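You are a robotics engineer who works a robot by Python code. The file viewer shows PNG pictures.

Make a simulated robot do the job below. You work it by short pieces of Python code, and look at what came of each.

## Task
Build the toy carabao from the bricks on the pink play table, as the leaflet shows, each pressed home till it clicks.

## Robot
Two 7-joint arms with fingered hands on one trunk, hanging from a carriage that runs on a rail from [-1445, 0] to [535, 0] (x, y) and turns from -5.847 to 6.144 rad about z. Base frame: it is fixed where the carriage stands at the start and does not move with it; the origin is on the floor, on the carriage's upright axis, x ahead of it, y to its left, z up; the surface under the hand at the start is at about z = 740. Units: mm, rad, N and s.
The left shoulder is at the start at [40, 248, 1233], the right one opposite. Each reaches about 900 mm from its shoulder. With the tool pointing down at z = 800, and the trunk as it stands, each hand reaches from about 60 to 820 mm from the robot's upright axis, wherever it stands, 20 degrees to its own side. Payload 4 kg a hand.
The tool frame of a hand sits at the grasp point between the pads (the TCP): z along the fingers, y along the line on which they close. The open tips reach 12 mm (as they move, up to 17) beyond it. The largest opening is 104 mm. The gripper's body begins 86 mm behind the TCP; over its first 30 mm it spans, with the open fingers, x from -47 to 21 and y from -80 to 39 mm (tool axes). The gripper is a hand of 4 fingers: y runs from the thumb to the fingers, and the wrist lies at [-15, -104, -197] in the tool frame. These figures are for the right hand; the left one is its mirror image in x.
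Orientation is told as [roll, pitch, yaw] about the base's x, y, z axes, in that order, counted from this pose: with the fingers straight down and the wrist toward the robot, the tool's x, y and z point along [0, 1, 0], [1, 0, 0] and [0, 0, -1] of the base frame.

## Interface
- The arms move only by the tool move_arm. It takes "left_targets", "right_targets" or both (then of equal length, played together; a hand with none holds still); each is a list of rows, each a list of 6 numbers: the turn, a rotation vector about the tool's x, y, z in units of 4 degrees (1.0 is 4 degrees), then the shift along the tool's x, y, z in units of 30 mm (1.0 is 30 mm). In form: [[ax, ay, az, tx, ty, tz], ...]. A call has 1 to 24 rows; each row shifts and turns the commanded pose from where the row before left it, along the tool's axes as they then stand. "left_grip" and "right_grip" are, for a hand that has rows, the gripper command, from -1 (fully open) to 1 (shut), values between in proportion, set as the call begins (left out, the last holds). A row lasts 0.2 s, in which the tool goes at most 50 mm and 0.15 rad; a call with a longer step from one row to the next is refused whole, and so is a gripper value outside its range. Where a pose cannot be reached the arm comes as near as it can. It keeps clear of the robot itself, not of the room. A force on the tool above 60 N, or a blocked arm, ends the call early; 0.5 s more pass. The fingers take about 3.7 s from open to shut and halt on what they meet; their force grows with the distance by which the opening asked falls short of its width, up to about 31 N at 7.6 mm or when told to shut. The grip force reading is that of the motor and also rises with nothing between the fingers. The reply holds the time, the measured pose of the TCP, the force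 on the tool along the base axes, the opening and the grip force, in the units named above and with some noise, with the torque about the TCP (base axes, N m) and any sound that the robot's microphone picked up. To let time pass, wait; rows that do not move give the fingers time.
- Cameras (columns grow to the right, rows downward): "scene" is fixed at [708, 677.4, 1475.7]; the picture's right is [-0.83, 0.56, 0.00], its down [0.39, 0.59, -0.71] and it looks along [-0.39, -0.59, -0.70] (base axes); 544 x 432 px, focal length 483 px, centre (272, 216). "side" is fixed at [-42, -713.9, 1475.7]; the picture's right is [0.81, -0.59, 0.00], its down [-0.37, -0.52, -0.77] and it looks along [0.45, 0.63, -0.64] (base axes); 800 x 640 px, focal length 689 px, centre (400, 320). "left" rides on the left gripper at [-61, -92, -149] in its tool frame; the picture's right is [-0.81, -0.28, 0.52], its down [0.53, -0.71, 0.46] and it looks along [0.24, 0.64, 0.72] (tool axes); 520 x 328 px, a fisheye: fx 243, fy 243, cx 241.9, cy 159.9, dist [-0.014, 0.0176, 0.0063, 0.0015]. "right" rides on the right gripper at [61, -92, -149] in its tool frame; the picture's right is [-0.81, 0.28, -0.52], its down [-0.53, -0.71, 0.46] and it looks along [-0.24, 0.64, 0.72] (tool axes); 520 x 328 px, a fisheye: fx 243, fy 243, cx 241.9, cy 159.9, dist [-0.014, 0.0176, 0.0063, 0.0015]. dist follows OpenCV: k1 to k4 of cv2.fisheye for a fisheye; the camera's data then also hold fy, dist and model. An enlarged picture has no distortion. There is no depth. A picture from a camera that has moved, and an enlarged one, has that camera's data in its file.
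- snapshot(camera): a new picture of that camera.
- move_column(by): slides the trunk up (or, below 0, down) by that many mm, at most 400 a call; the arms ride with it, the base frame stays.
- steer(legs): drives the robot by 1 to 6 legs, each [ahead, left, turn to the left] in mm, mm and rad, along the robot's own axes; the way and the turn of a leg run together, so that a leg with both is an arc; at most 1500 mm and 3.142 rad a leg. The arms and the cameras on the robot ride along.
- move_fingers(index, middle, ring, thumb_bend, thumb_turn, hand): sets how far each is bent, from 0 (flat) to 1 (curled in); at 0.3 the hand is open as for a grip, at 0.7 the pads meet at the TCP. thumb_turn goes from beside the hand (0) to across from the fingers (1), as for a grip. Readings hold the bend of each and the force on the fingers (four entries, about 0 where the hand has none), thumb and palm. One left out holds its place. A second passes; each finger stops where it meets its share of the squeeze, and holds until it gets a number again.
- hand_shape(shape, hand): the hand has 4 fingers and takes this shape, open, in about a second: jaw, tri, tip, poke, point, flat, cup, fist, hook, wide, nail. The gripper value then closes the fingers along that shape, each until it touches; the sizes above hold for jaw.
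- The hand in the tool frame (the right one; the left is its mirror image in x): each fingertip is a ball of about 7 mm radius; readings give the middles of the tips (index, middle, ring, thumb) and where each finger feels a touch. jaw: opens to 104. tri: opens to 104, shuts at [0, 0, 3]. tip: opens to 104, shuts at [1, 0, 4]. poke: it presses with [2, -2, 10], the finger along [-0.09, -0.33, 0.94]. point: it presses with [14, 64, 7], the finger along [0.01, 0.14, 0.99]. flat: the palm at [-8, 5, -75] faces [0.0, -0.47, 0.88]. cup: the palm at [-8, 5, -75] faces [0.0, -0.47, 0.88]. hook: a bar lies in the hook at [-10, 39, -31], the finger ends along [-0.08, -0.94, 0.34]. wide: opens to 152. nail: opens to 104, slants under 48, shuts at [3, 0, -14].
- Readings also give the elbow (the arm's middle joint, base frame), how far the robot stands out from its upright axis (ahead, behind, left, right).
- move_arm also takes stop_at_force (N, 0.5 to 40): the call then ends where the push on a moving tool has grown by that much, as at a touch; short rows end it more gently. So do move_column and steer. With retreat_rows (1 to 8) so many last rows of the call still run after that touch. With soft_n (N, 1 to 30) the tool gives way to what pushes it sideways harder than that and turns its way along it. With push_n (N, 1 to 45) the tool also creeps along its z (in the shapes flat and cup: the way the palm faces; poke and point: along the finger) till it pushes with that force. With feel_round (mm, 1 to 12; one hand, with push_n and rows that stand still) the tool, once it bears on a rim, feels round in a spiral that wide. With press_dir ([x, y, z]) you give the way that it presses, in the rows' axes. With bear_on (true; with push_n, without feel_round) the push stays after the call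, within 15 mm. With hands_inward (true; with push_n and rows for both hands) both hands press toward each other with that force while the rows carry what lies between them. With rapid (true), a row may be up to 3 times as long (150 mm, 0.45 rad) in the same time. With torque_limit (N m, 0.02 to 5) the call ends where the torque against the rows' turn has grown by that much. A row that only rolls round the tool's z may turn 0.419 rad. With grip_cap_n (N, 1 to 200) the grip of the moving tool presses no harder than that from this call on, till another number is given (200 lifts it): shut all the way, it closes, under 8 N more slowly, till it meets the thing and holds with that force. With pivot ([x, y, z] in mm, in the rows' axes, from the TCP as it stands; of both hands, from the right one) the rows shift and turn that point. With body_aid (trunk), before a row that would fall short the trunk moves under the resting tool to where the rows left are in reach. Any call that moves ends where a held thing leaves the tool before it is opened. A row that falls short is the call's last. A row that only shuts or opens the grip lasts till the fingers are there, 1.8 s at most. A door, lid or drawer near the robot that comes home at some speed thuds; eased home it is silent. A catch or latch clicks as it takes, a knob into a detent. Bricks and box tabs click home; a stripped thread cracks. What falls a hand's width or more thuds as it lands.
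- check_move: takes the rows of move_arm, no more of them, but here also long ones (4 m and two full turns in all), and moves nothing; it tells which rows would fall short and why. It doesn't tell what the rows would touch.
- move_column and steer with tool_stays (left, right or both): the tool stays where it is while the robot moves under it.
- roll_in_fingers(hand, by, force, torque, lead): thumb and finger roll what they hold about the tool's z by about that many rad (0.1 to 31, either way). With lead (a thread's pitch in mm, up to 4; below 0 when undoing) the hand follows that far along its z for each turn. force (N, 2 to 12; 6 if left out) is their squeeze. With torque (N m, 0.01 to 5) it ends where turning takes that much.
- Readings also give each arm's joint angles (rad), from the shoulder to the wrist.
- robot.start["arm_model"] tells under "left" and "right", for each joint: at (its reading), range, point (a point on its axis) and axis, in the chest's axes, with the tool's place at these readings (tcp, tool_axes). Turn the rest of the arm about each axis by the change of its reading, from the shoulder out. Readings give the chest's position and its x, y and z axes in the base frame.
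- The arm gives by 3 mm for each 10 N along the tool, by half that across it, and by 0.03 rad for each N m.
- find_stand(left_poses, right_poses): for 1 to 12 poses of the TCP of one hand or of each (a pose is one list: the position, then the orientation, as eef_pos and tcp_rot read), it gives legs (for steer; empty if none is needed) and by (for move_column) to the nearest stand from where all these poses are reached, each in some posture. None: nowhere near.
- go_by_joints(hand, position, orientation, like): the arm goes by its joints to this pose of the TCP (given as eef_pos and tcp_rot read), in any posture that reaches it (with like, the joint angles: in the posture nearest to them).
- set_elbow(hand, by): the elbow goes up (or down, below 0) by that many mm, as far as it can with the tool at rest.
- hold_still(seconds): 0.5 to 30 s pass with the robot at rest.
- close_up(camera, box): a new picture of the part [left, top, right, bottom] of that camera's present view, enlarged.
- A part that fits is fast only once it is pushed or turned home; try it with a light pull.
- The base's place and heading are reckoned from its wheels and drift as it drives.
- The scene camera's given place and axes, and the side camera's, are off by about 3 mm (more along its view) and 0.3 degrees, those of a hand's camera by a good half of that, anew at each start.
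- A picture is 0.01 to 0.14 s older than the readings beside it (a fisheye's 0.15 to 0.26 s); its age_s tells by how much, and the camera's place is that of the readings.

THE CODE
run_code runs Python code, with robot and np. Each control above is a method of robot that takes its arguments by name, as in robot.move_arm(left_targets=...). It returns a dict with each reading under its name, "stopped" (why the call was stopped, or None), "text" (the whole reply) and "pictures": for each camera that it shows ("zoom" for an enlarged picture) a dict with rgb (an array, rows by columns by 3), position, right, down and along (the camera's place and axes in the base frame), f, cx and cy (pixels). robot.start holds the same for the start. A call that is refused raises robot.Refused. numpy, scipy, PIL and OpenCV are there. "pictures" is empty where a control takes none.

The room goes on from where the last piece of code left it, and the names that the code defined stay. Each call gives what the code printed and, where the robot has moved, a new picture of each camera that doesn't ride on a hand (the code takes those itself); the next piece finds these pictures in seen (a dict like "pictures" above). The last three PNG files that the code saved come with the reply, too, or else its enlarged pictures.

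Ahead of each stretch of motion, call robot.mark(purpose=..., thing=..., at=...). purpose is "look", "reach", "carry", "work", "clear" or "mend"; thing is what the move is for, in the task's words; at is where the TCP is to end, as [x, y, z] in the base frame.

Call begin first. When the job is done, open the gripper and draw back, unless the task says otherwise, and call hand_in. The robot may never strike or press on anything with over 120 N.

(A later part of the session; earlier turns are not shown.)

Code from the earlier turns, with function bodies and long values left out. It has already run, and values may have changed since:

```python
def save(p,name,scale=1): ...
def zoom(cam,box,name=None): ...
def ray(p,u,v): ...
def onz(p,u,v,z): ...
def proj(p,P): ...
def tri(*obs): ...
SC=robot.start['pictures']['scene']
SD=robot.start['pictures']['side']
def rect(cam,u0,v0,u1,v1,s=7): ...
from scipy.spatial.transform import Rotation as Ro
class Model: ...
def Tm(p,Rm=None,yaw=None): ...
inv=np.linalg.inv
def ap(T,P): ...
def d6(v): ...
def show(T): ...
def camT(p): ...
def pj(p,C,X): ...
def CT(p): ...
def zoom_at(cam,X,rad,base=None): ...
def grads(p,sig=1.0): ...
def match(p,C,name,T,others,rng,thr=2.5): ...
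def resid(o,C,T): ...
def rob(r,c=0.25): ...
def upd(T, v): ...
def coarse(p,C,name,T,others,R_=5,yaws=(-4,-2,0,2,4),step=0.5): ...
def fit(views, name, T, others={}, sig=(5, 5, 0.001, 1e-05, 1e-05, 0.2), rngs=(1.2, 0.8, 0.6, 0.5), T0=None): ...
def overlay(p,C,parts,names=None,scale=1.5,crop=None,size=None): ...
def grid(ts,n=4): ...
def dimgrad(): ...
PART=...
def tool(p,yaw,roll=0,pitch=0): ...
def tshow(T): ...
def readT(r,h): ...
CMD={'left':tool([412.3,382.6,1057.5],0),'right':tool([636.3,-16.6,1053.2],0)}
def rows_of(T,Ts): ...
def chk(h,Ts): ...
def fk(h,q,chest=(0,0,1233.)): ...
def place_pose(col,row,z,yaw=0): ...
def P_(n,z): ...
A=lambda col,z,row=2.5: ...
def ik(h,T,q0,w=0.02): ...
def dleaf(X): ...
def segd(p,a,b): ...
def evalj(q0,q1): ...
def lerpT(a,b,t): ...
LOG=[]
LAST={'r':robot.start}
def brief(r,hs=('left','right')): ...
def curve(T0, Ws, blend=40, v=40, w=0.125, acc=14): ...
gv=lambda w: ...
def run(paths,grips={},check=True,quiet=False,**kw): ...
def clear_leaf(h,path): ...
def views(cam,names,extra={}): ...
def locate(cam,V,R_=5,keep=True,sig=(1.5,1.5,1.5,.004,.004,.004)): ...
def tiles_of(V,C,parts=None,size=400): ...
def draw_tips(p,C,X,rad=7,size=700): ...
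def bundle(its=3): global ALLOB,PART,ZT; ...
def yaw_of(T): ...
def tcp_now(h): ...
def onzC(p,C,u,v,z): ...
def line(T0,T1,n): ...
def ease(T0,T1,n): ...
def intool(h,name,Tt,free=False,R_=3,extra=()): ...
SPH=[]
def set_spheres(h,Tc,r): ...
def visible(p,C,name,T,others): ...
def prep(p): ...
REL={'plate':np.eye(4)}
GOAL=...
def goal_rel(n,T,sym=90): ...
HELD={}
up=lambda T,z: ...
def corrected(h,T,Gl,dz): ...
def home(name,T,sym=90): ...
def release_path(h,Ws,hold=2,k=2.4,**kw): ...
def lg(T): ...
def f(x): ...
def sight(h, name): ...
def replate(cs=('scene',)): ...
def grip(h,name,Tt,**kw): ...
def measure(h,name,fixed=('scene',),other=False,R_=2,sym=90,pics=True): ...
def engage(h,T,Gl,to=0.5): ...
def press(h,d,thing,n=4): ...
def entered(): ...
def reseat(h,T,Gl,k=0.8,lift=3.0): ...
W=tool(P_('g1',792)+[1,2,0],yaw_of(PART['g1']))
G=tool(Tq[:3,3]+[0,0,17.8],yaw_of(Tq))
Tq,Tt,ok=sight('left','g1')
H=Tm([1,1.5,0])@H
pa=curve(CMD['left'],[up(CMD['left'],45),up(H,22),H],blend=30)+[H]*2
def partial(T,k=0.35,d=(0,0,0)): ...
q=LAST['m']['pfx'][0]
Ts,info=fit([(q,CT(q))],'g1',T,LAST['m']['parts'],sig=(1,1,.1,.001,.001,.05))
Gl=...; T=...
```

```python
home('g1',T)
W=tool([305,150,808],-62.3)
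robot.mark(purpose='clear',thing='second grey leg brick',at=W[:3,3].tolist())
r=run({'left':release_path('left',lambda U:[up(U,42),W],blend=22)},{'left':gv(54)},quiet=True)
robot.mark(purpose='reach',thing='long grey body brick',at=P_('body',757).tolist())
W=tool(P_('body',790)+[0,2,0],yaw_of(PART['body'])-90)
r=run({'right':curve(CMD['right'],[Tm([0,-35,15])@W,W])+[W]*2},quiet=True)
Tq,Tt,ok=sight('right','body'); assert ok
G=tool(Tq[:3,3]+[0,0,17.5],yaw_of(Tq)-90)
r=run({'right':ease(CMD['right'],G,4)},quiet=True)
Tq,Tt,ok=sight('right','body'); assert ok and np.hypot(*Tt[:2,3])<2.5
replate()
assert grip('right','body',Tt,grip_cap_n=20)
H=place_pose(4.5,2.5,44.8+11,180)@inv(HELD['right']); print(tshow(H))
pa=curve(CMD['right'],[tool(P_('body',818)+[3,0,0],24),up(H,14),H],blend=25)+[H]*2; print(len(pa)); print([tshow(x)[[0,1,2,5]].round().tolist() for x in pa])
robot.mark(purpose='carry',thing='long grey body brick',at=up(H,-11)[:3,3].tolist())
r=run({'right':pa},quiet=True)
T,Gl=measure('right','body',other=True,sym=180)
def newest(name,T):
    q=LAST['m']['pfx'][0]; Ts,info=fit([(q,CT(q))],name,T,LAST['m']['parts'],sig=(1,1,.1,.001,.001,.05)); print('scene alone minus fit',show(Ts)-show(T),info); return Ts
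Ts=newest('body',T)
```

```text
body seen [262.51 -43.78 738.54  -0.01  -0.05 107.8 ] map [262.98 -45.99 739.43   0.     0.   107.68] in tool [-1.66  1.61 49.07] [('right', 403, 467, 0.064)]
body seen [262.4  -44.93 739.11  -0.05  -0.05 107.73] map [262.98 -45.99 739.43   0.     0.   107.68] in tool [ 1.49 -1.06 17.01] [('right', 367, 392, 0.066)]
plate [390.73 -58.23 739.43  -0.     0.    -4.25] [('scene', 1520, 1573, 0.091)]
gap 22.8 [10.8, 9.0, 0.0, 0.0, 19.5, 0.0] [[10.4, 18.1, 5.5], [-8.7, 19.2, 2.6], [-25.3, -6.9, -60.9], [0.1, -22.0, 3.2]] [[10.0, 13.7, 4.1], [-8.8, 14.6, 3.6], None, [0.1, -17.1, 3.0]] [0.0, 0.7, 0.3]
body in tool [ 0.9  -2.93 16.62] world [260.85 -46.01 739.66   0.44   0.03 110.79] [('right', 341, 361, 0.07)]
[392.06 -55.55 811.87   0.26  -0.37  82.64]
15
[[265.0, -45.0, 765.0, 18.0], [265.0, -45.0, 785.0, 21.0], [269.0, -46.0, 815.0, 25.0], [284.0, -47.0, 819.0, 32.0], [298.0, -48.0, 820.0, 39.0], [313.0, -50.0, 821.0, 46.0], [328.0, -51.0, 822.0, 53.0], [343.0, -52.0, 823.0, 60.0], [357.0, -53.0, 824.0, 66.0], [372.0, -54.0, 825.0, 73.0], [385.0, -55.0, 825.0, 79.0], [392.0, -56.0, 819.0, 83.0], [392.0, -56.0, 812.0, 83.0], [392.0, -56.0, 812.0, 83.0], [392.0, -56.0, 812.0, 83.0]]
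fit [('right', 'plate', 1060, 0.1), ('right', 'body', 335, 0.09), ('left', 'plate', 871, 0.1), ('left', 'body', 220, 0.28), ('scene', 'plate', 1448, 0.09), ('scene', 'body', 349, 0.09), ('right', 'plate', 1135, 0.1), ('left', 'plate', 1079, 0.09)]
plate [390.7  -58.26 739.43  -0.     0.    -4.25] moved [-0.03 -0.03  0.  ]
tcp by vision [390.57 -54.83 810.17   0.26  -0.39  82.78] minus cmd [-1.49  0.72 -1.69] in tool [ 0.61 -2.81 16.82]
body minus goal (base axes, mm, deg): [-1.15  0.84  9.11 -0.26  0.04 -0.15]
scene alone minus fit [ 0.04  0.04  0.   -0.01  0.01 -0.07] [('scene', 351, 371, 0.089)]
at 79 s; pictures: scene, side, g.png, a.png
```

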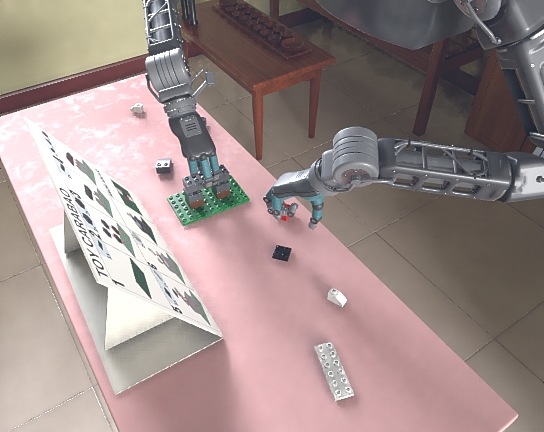

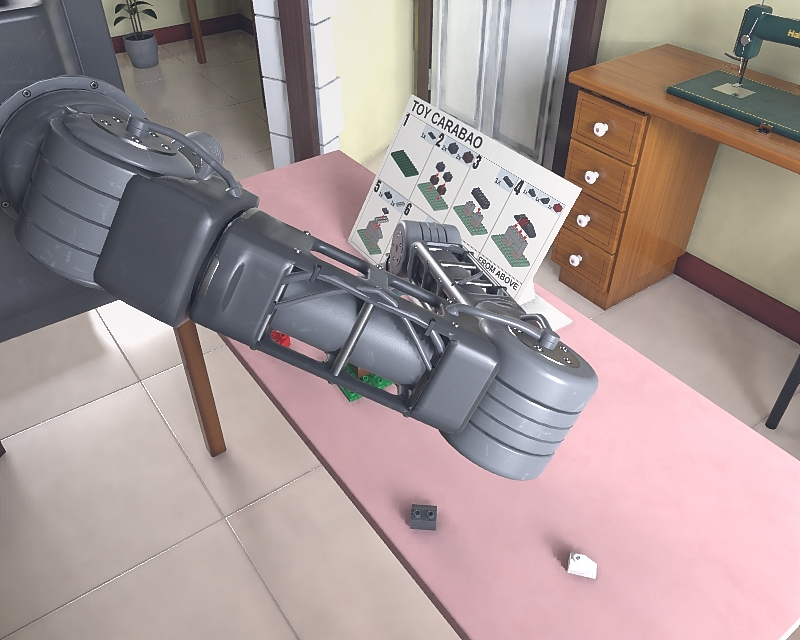

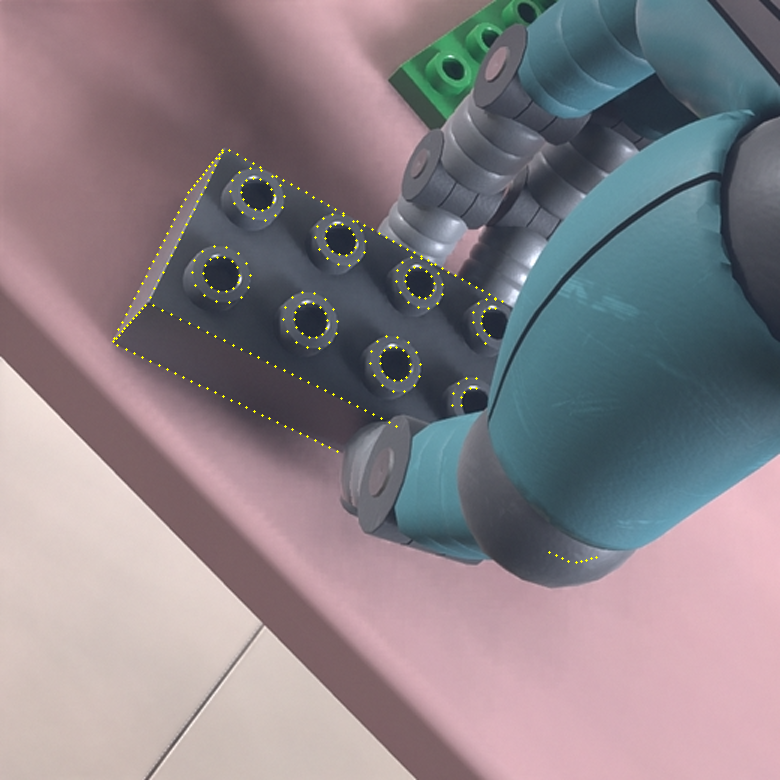

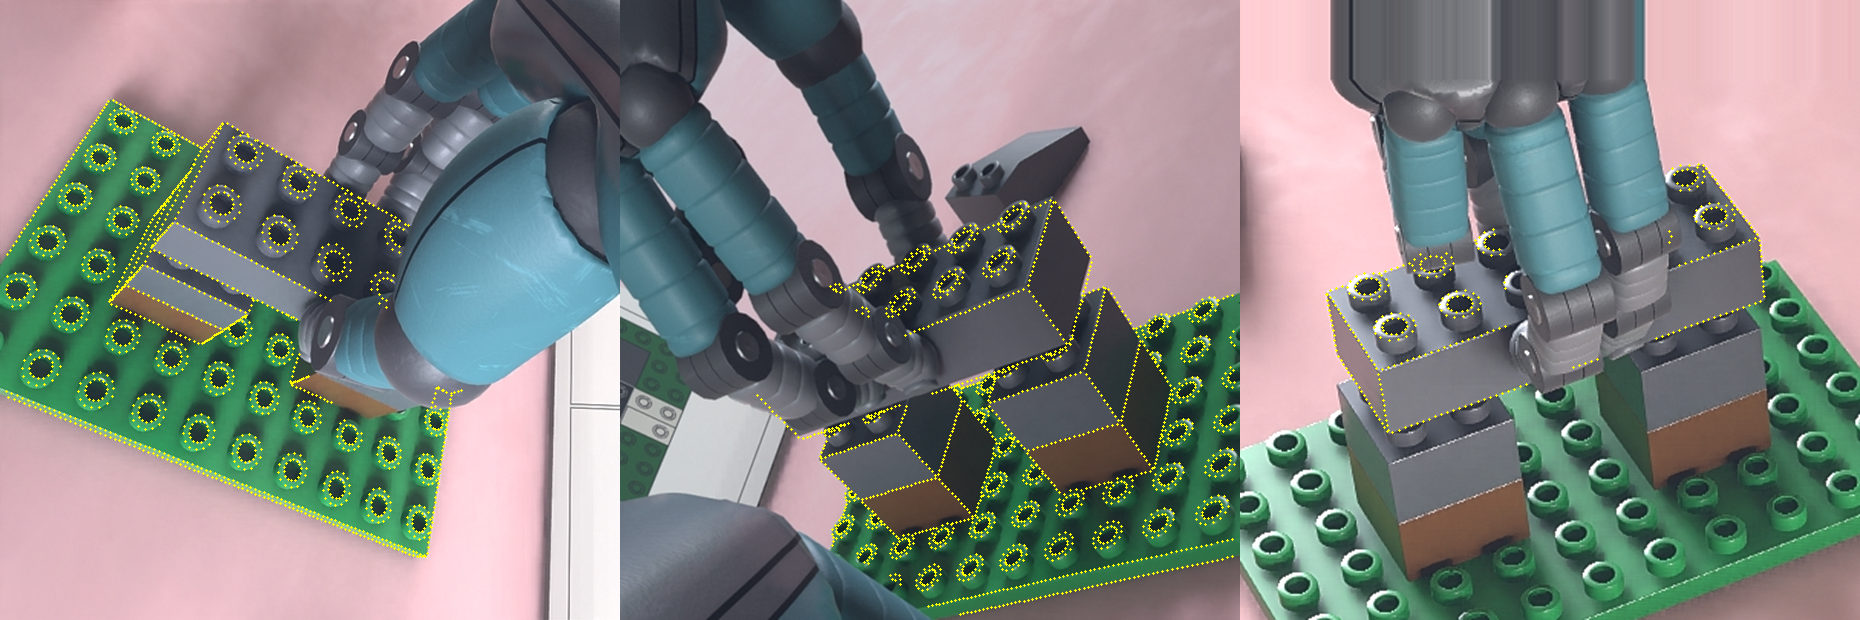

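```python
engage('right',partial(T,0,(0.2,0,0)),Gl); T,Gl=measure('right','body',sym=180)
```

```text
force [-0.97, -1.03, 5.4] [-0.03, -0.03, 0.02] heard None
fit [('right', 'plate', 1067, 0.1), ('right', 'body', 338, 0.09), ('scene', 'plate', 1428, 0.09), ('scene', 'body', 344, 0.09), ('right', 'plate', 1134, 0.1)]
plate [390.24 -58.85 739.43  -0.     0.    -4.77] moved [-0.46 -0.59 -0.52]
tcp by vision [391.49 -55.91 803.85   0.13  -0.64  82.74] minus cmd [-1.51  0.56  0.58] in tool [ 0.76 -3.09 16.23]
body minus goal (base axes, mm, deg): [ 0.09  0.16  3.35 -0.11 -0.13  0.24]
at 80 s; pictures: scene, side, a.png
```

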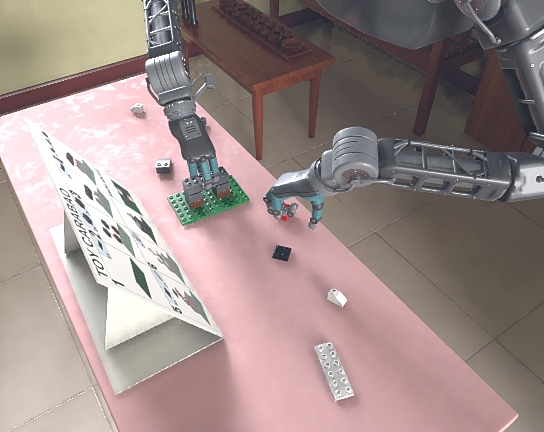

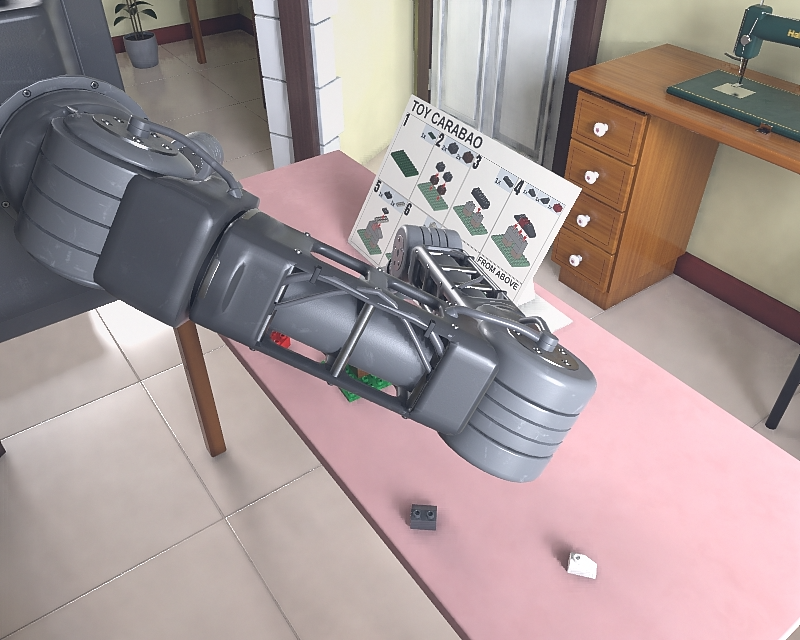

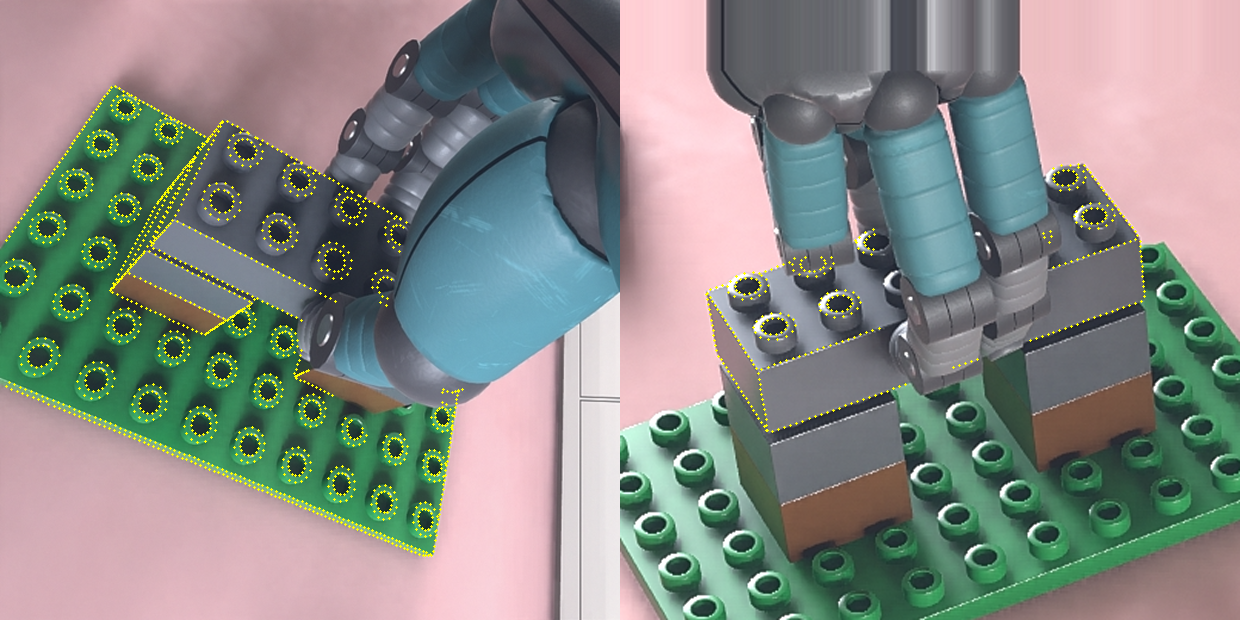

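```python
def press(h,d,thing,n=4,firm=False):
    robot.mark(purpose='work',thing=thing,at=CMD[h][:3,3].tolist()); H=CMD[h]
    r=run({h:line(H,up(H,-d),n)+[up(H,-d)]*2},{h:1.0} if firm else {},check=False,quiet=True,**({'grip_cap_n':200} if firm else {})); print('force',r.get(h+'_mean force'),r[h+'_wrist_torque'],r[h+'_finger forces'],'HEARD',r.get('heard')); return r
press('right',11.5,'long grey body brick',n=6,firm=True); T,Gl=measure('right','body',sym=180)
```

```text
force [-3.26, -2.39, 20.6] [-0.13, 0.04, -0.05] [17.6, 15.0, 0.0, 0.1, 35.3, 0.0] HEARD click
fit [('right', 'plate', 1038, 0.1), ('right', 'body', 319, 0.12), ('scene', 'plate', 1433, 0.09), ('scene', 'body', 338, 0.11), ('right', 'plate', 1100, 0.1)]
plate [391.64 -57.8  739.43  -0.     0.    -5.55] moved [ 1.4   1.05 -0.78]
tcp by vision [392.9  -54.19 798.95   0.1   -0.55  82.92] minus cmd [-0.1   2.28  7.19] in tool [ 0.63 -3.81 14.46]
body minus goal (base axes, mm, deg): [ 0.16  0.05  0.23 -0.62  0.06  0.09]
at 82 s; pictures: scene, side, a.png
```

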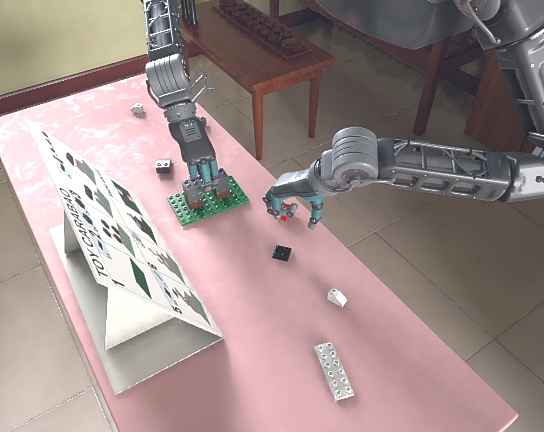

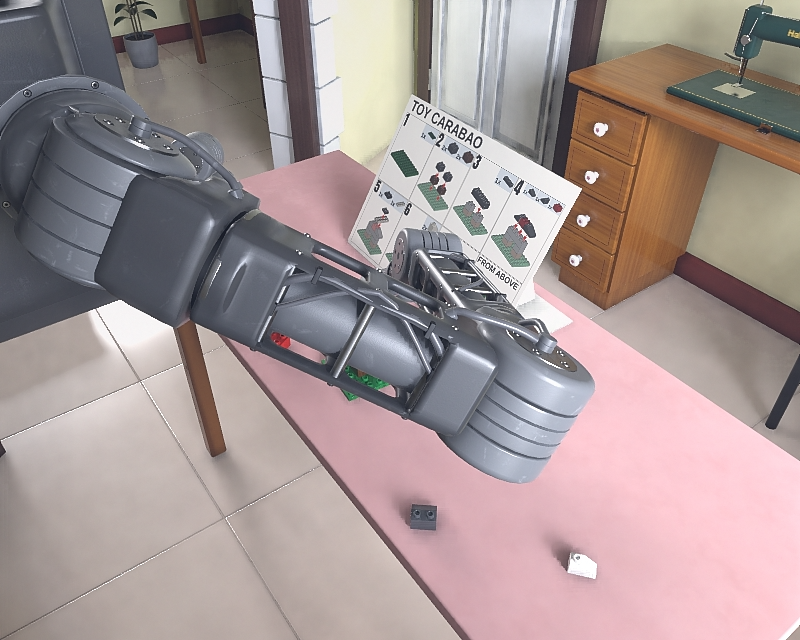

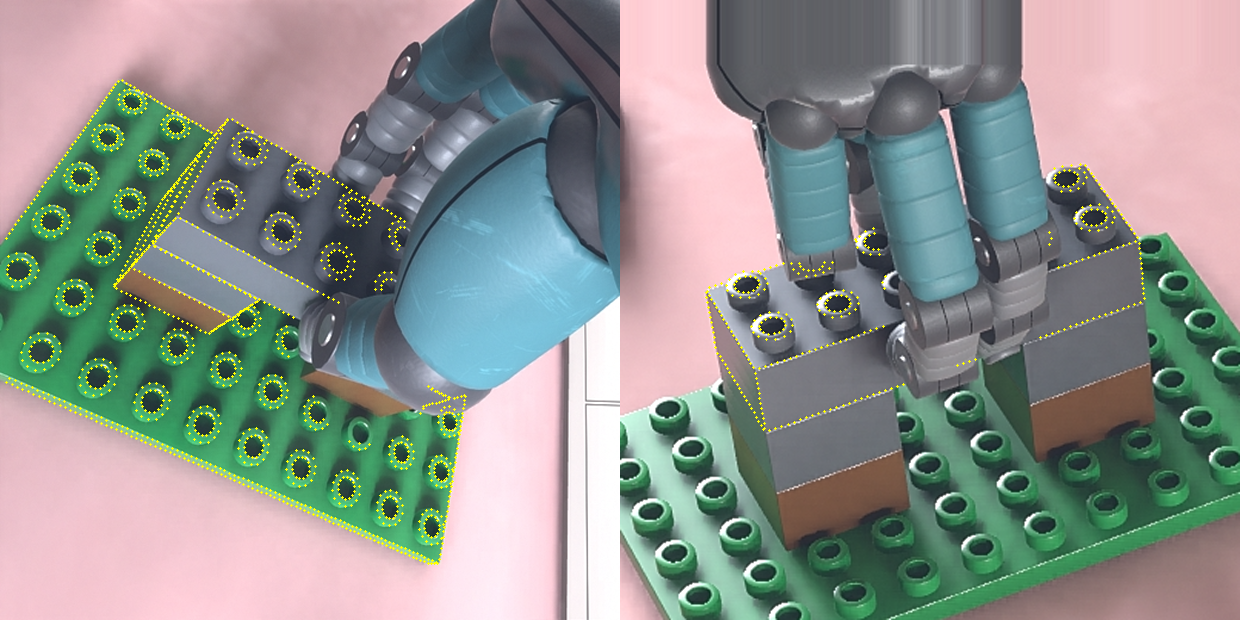

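```python
home('body',T,180)
GOAL.update(rump=(6.5,2.5,64,0),head=(2,2.5,64,180),wp=(3.5,2.5,83.2),blk=(3.5,2.5,89.6),h1=(4,4.5,89.6,-90),h2=(4,0.5,89.6,90))
W=tool(ap(PART['rump'],[-2,0,48]),yaw_of(PART['rump'])+90)
c=chk('right',[up(CMD['right'],50),W,up(W,-35),W,tool(A(6.5,845),85),tool(A(6.5,815),85),tool(A(6.5,860),85),tool(P_('head',800),151.4),tool(P_('head',754),151.4),tool(P_('head',820),151.4),tool(A(2.5,850),85)])
assert 'every row' in c['text']
robot.mark(purpose='clear',thing='long grey body brick',at=W[:3,3].tolist())
pa=release_path('right',lambda U:[up(U,48),up(W,15),W],blend=22)+[W]; print([tshow(x)[[0,1,2,5]].round().tolist() for x in pa])
r=run({'right':pa},{'right':gv(54)})
replate()
def verify(ns,cams_=('scene',),size=800):
    SPH.clear(); ims=[]; vs=[]
    for c in cams_:
        q=prep(zoom_at(c,PART['plate'][:3,3]+[0,0,45],75,{'scene':SC,'side':SD}.get(c))); C=CT(q); oth={n:PART[n] for n in REL}
        if c in('left','right'):
            Pc=coarse(q,C,'plate',PART['plate'],oth,5,yaws=(0,)); Pc,_=fit([(q,C)],'plate',Pc,oth,sig=(3,3,2,.005,.005,.03)); C=PART['plate']@inv(Pc)@C
        vs.append((q,C)); ims.append(overlay(q,C,{},size=size))
    for n in ns:
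        Tn,info=fit(vs,n,PART[n],oth,sig=(.3,.3,2,.02,.02,.01)); print(n,show(inv(PART[n])@Tn),info)
    save(np.hstack(ims),'v.png')
verify(['b1','b2','g1','g2','body'],('scene','left'))
```

```text
every row is in reach
right fingertips at the last pose, as now bent (base frame): [[352.0, -36.0, 846.0], [371.0, -37.0, 847.0], [384.0, -60.0, 916.0], [357.0, -76.0, 847.0]]
[[393.0, -56.0, 800.0, 83.0], [393.0, -56.0, 800.0, 83.0], [393.0, -56.0, 800.0, 83.0], [393.0, -56.0, 807.0, 83.0], [393.0, -56.0, 826.0, 83.0], [386.0, -72.0, 846.0, 86.0], [373.0, -102.0, 841.0, 93.0], [359.0, -133.0, 835.0, 99.0], [345.0, -163.0, 830.0, 106.0], [331.0, -194.0, 825.0, 112.0], [318.0, -224.0, 820.0, 119.0], [304.0, -255.0, 814.0, 125.0], [290.0, -286.0, 809.0, 132.0], [278.0, -312.0, 804.0, 137.0], [273.0, -324.0, 794.0, 140.0], [273.0, -324.0, 787.0, 140.0], [273.0, -324.0, 787.0, 140.0]]
clock: 85.5
right_eef_pos: [271.6, -325.1, 786.6]
right_tcp_rot: [0.0, -0.004, 2.434]
right_ft_force: [0.4, -1.1, 0.2]
right_wrist_torque: [-0.01, -0.03, -0.02]
right_finger_gap: 54.1
right_finger_force: 0.0
right_shape: tri
right_bend: [0.49, 0.49, 0.95, 0.5, 1.0]
right_finger forces: [0.1, 0.1, 0.0, 0.1, 0.1, 0.1]
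right_fingertips: [[8.9, 34.3, 4.0], [-8.2, 33.6, 3.8], [-24.9, -7.7, -55.9], [0.8, -35.4, 2.7]]
right_joint angles: [0.869, 1.347, -1.525, 1.958, 1.833, -1.246, -2.007]
right_elbow: [119.6, -559.5, 1168.5]
right joints allow a turn about the tool's z of: [1.396, -1.92]
chest position: [-0.2, 0.3, 1233.7]
right cmd [ 272.94 -324.4   787.43    0.      0.    139.85] read [ 271.6  -325.1   786.6     0.     -0.23  139.46]
plate [390.89 -58.96 739.43  -0.     0.    -5.57] [('scene', 1427, 1475, 0.091)]
b1 [ 0.07  0.12 -0.11  0.46 -0.28  0.15] [('scene', 106, 109, 0.08), ('left', 87, 89, 0.117)]
b2 [ 0.08  0.11  0.13  0.07 -0.37  0.2 ] [('scene', 94, 96, 0.091), ('left', 101, 108, 0.09)]
g1 [-0.17  0.05 -0.01  0.29  0.8   0.28] [('scene', 77, 78, 0.092), ('left', 96, 116, 0.085)]
g2 [0.03 0.14 0.08 0.46 0.26 0.04] [('scene', 115, 116, 0.076), ('left', 71, 80, 0.104)]
body [-0.16  0.   -0.05 -0.05  0.04  0.15] [('scene', 570, 591, 0.091), ('left', 506, 570, 0.086)]
at 85 s; pictures: scene, side, v.png
```

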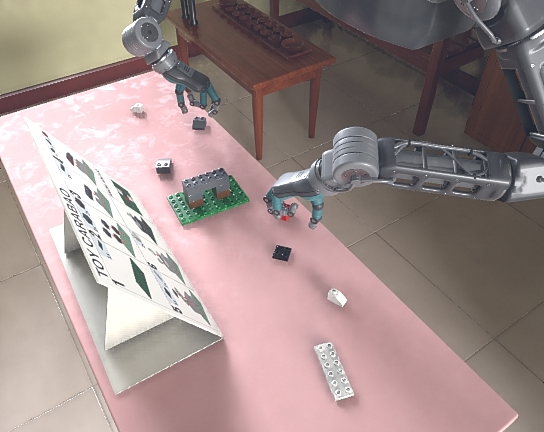

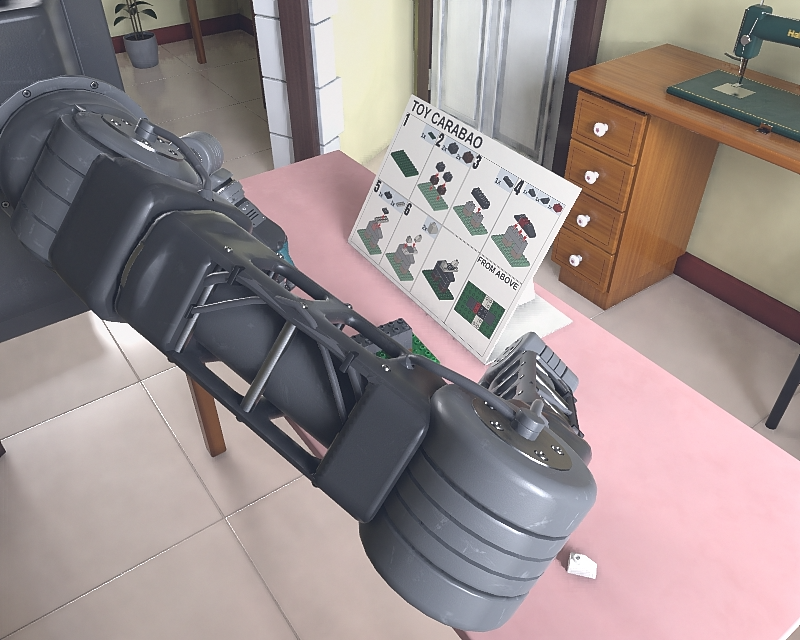

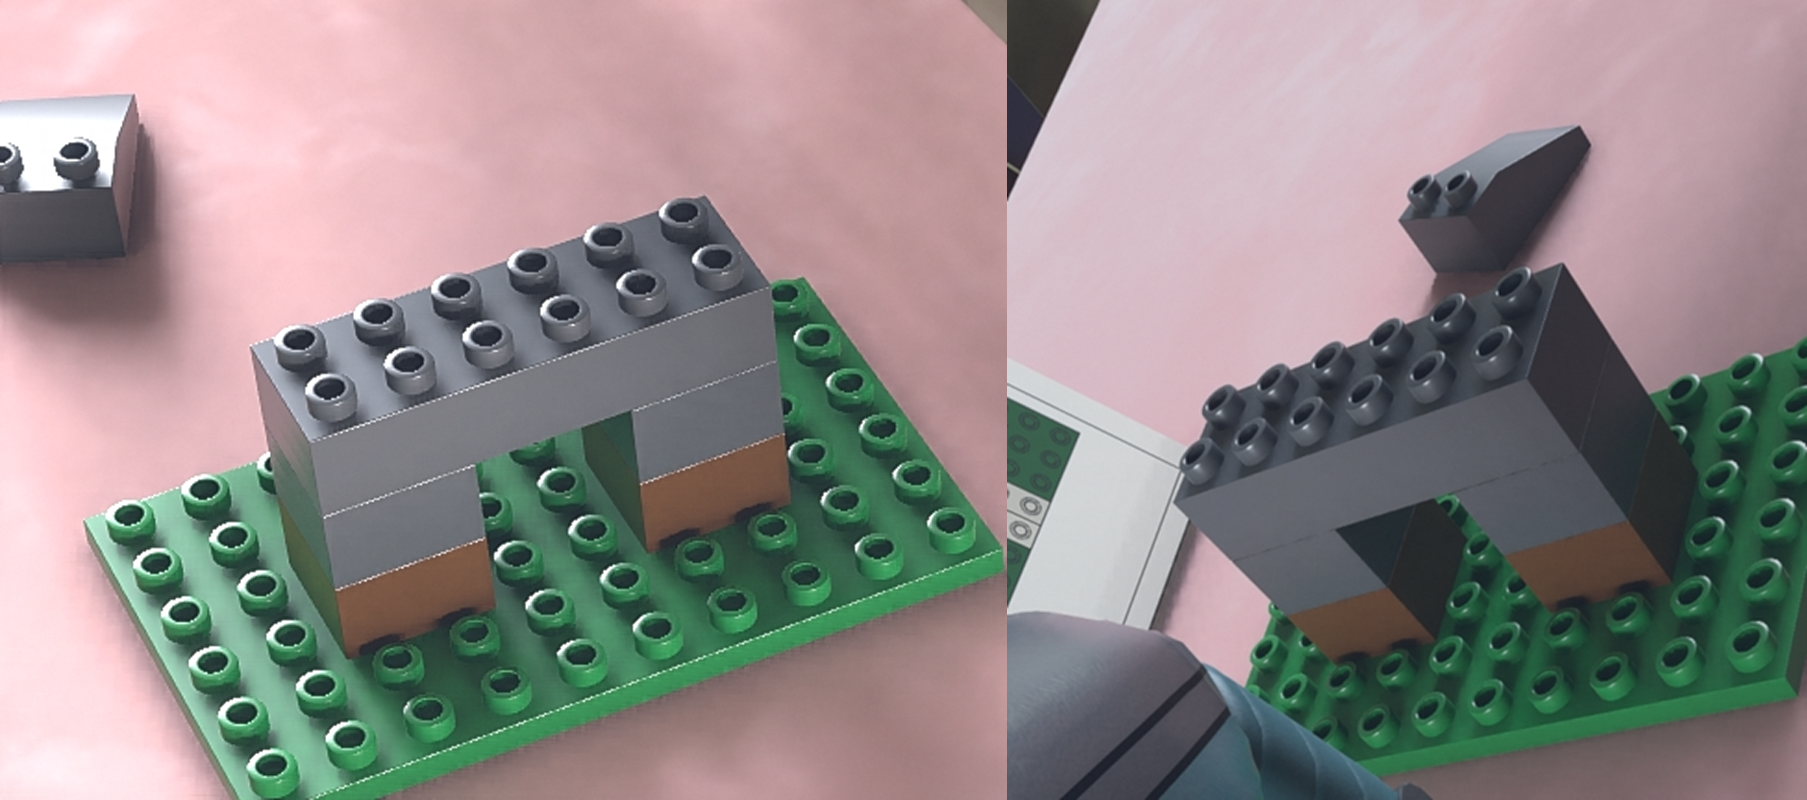

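```python
robot.mark(purpose='reach',thing='red brick',at=P_('red',757).tolist())
W=tool(P_('red',791)+[1,2,0],yaw_of(PART['red']))
r=run({'left':curve(CMD['left'],[W])+[W]*2},quiet=True)
Tq,Tt,ok=sight('left','red'); assert ok
G=tool(Tq[:3,3]+[0,0,17.0],yaw_of(Tq))
r=run({'left':ease(CMD['left'],G,4)},quiet=True)
Tq,Tt,ok=sight('left','red'); assert ok and np.hypot(*Tt[:2,3])<2.5
assert grip('left','red',Tt,grip_cap_n=20)
H=Tm([1.5,3,1])@place_pose(4.5,2.5,64+9,-90)@inv(HELD['left']); print(tshow(H))
pa=curve(CMD['left'],[Tm([4,0,62])@CMD['left'],up(H,20),H],blend=30)+[H]*2; print([tshow(x)[[0,1,2,5]].round().tolist() for x in pa])
robot.mark(purpose='carry',thing='red brick',at=up(H,-9)[:3,3].tolist())
r=run({'left':pa},quiet=True)
T,Gl=measure('left','red'); Ts=newest('red',T)
```

```text
red seen [278.81  71.94 739.95  -0.04   0.03 -62.43] map [278.17  71.51 739.43   0.     0.   -62.33] in tool [ 0.84 -0.35 52.63] [('left', 240, 249, 0.061)]
red seen [279.86  71.67 740.81  -0.08   0.02 -62.61] map [278.17  71.51 739.43   0.     0.   -62.33] in tool [-0.31  0.14 15.85] [('left', 210, 217, 0.067)]
gap 24.0 [10.4, 8.0, 0.1, 0.0, 18.5, 0.0] [[-9.4, 17.0, 4.1], [8.8, 17.7, 2.5], [24.5, -6.7, -60.9], [-0.6, -22.4, 3.1]] [[-8.8, 14.0, 4.6], [9.0, 14.1, 3.1], None, [-0.7, -18.7, 2.6]] [0.7, 0.6, 0.6]
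red in tool [ 0.05 -3.7  15.19] world [278.27  75.14 741.45  -0.07   0.57 -64.74] [('left', 174, 183, 0.062)]
[392.1  -59.5  828.66   0.08  -0.57 -93.49]
[[280.0, 74.0, 762.0, -62.0], [282.0, 74.0, 783.0, -62.0], [289.0, 67.0, 815.0, -64.0], [313.0, 38.0, 826.0, -71.0], [338.0, 8.0, 833.0, -78.0], [362.0, -22.0, 840.0, -85.0], [383.0, -49.0, 846.0, -91.0], [392.0, -60.0, 836.0, -93.0], [392.0, -60.0, 829.0, -93.0], [392.0, -60.0, 829.0, -93.0], [392.0, -60.0, 829.0, -93.0]]
fit [('left', 'plate', 201, 0.13), ('left', 'red', 168, 0.1), ('scene', 'plate', 1396, 0.09), ('scene', 'red', 156, 0.1), ('left', 'plate', 1062, 0.1)]
plate [390.89 -59.03 739.43  -0.     0.    -5.54] moved [ 0.   -0.07  0.03]
tcp by vision [389.81 -62.62 828.65   0.17  -0.78 -93.49] minus cmd [-2.29 -3.12 -0.01] in tool [-0.12 -3.83 15.64]
red minus goal (base axes, mm, deg): [-0.93  0.03  9.53  0.01  0.15 -0.93]
scene alone minus fit [ 0.01  0.35 -0.01  0.01  0.01 -0.35] [('scene', 155, 175, 0.089)]
at 92 s; pictures: scene, side, g.png, a.png
```

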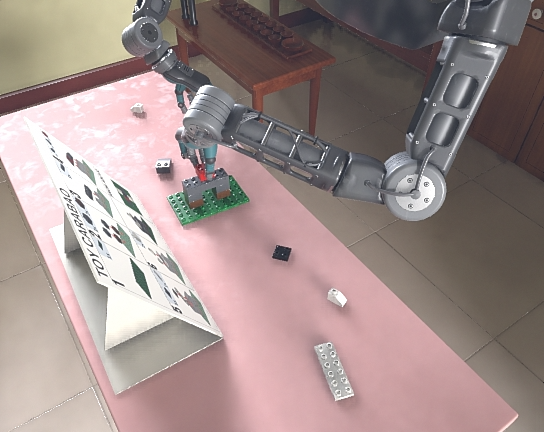

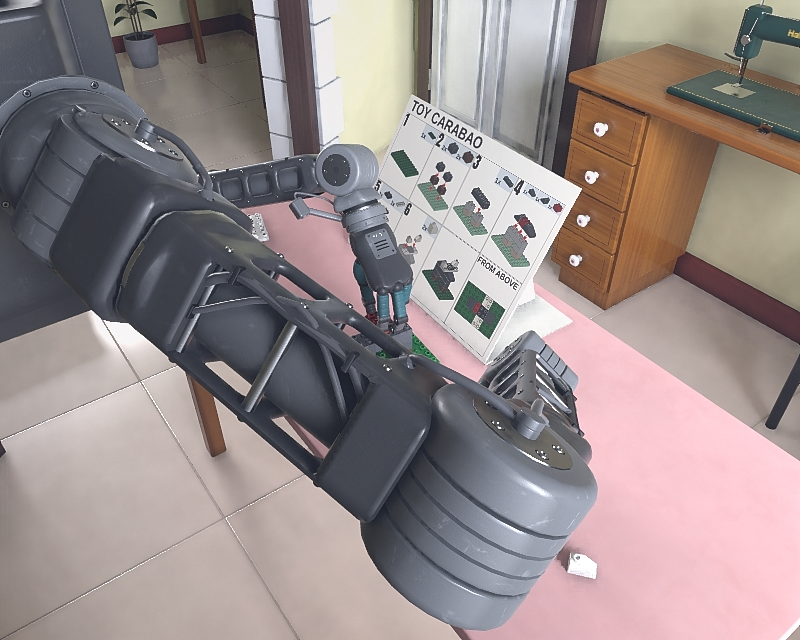

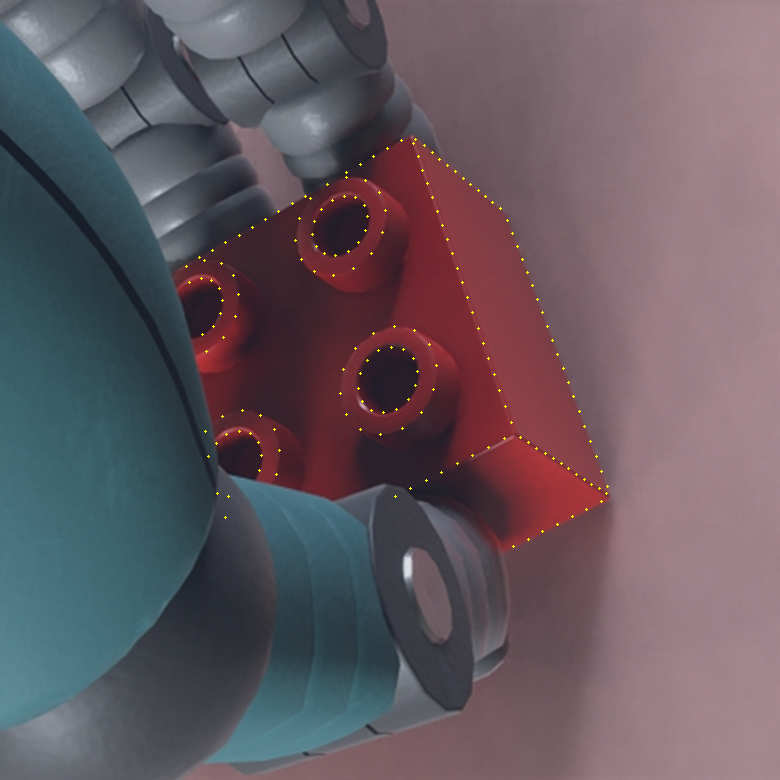

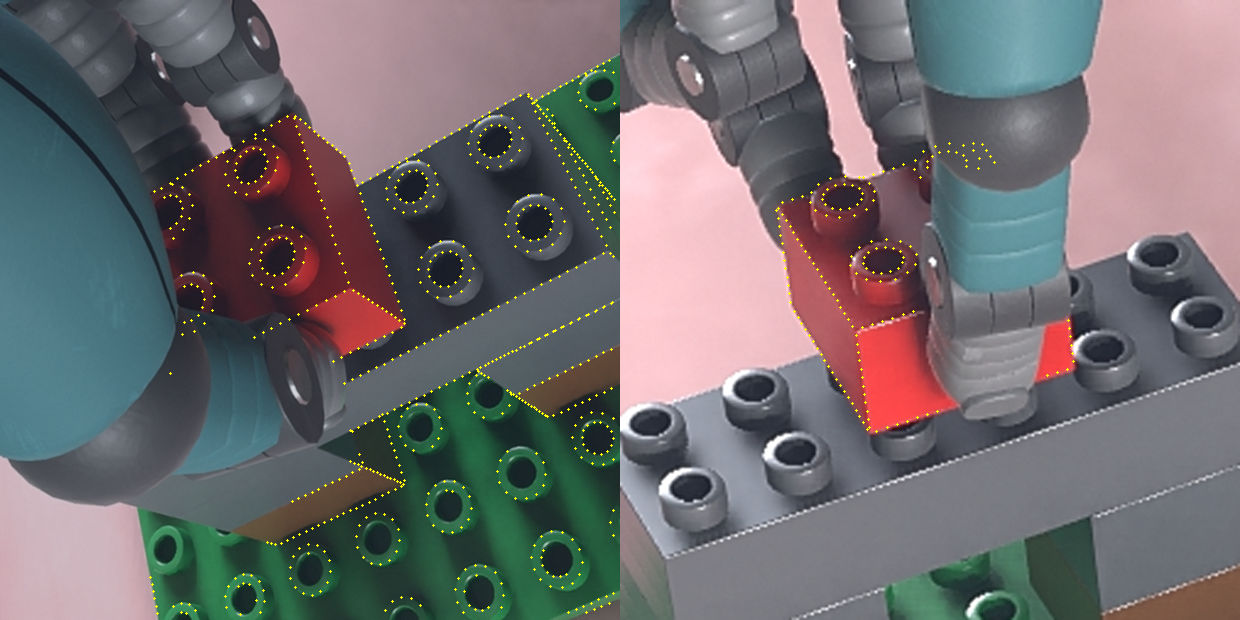

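```python
engage('left',partial(T,0,(0.1,.2,0)),Gl); T,Gl=measure('left','red')
if entered():
    press('left',7.5,'red brick'); T,Gl=measure('left','red')
```

```text
force [-0.6, 1.44, 4.5] [-0.02, -0.03, 0.01] heard None
fit [('left', 'plate', 222, 0.07), ('left', 'red', 168, 0.06), ('scene', 'plate', 1412, 0.09), ('scene', 'red', 151, 0.09), ('left', 'plate', 1072, 0.1)]
plate [390.51 -58.61 739.43   0.     0.    -5.62] moved [-0.38  0.42 -0.08]
tcp by vision [390.65 -62.64 821.36   0.15  -0.68 -92.53] minus cmd [-2.26 -2.95  1.73] in tool [-0.28 -4.13 14.9 ]
red minus goal (base axes, mm, deg): [ 0.07 -0.08  2.98  0.34  0.29  0.06]
force [-2.9, 2.28, 12.74] [0.12, 0.02, -0.11] [11.9, 7.9, 0.0, 0.0, 21.8, 0.0] HEARD click
fit [('left', 'plate', 226, 0.07), ('left', 'red', 146, 0.09), ('scene', 'plate', 1412, 0.09), ('scene', 'red', 132, 0.09), ('left', 'plate', 1040, 0.1)]
plate [391.04 -58.93 739.43   0.     0.    -5.5 ] moved [ 0.53 -0.32  0.12]
tcp by vision [390.85 -63.15 817.36   0.19  -0.79 -92.76] minus cmd [-2.06 -3.46  5.23] in tool [ 0.1  -4.26 14.12]
red minus goal (base axes, mm, deg): [ 0.14 -0.16 -0.25 -0.01  0.03  0.29]
at 95 s; pictures: scene, side, a.png
```

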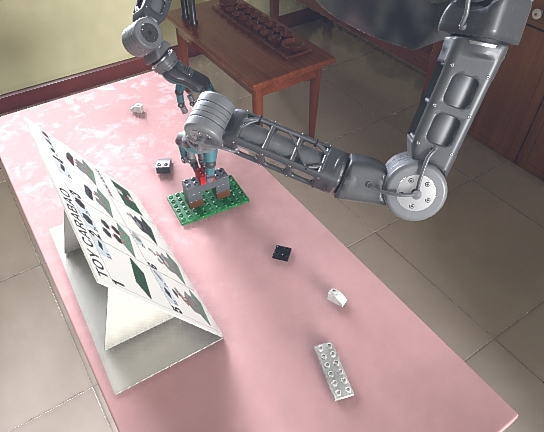

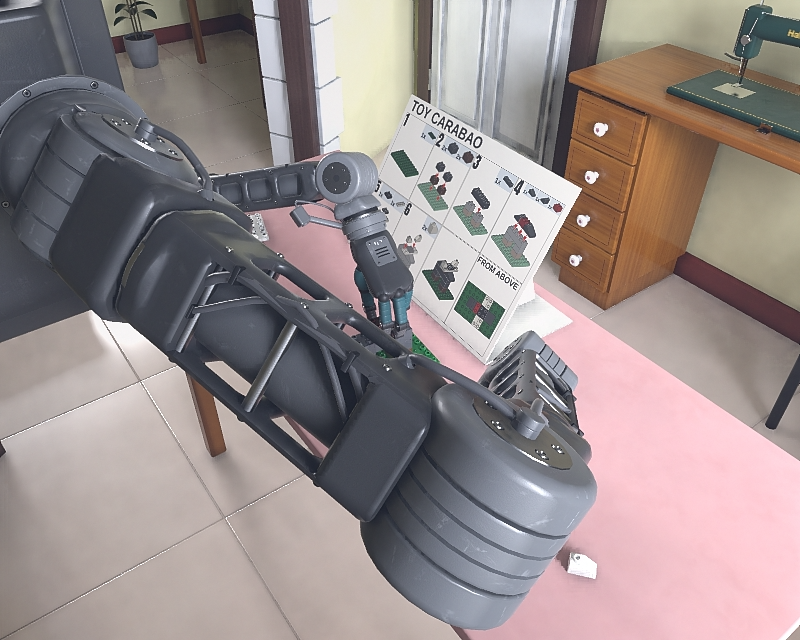

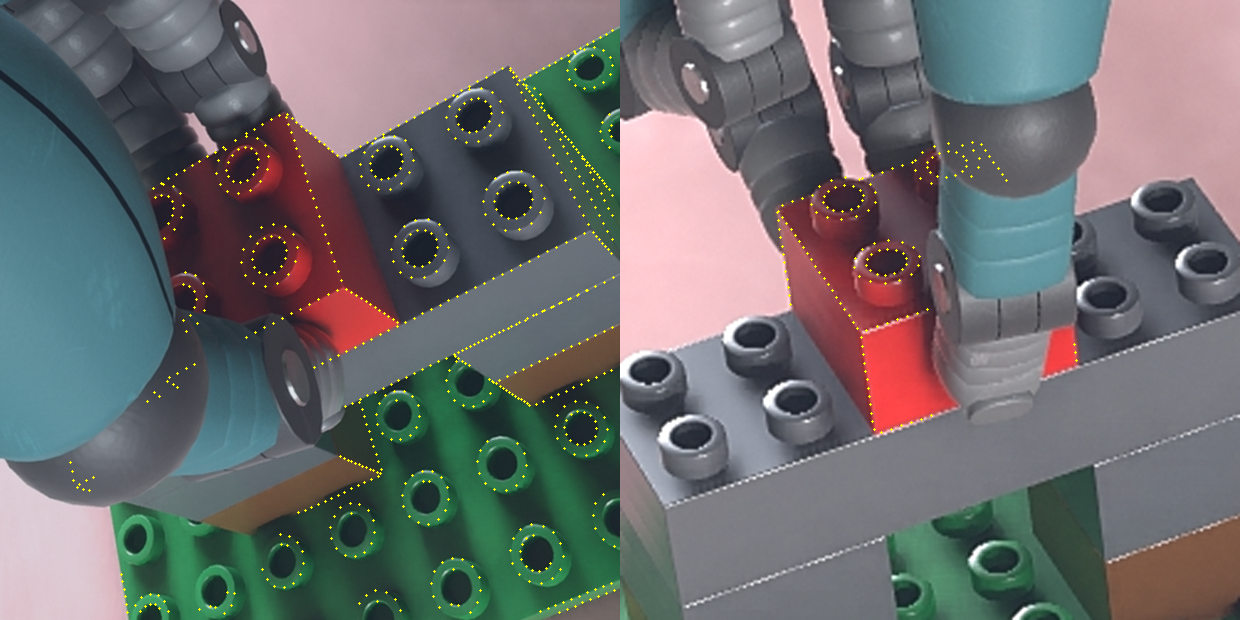

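```python
home('red',T)
W=tool(P_('wp',772)+[1,2,0],yaw_of(PART['wp'])-180)
robot.mark(purpose='clear',thing='red brick',at=W[:3,3].tolist())
pa=release_path('left',lambda U:[up(U,48),up(W,25),W],blend=22)+[W]; print(len(pa),clear_leaf('left',pa))
r=run({'left':pa},{'left':-1.0},quiet=True)
robot.mark(purpose='reach',thing='short grey slope',at=P_('rump',754).tolist())
Tq,Tt,ok=sight('right','rump'); assert ok
G=tool(ap(Tq,[-2,1.5,14.8]),yaw_of(Tq)+90)
r=run({'right':ease(CMD['right'],G,4)},quiet=True)
Tq,Tt,ok=sight('right','rump'); assert ok and np.hypot(Tt[0,3]+2,Tt[1,3]+1.5)<2.5
replate()
assert grip('right','rump',Tt,grip_cap_n=20)
```

```text
21 114.8465525077461
rump seen [ 276.24 -321.33  739.65   -0.03   -0.03   49.68] map [ 274.23 -322.87  739.43    0.      0.     49.85] in tool [-4.06 -1.62 45.92] [('right', 202, 210, 0.077)]
rump seen [ 275.09 -322.07  739.48   -0.03   -0.01   49.92] map [ 274.23 -322.87  739.43    0.      0.     49.85] in tool [-1.36 -2.   16.12] [('right', 199, 204, 0.067)]
plate [391.02 -58.88 739.43   0.     0.    -5.55] [('scene', 1437, 1478, 0.093)]
gap 24.3 [9.7, 8.5, 0.1, 0.0, 18.2, 0.1] [[8.4, 17.1, 3.7], [-9.5, 16.0, 3.2], [-24.8, -6.8, -60.0], [-0.1, -24.2, 2.6]] [[8.7, 12.2, 4.0], [-9.1, 12.7, 3.1], None, [0.4, -18.8, 3.5]] [0.7, -0.4, 1.0]
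rump in tool [-1.67 -3.76 15.34] world [ 276.79 -322.96  740.53    0.04   -0.52   51.64] [('right', 173, 184, 0.042)]
at 104 s; pictures: scene, side, a.png, g.png
```

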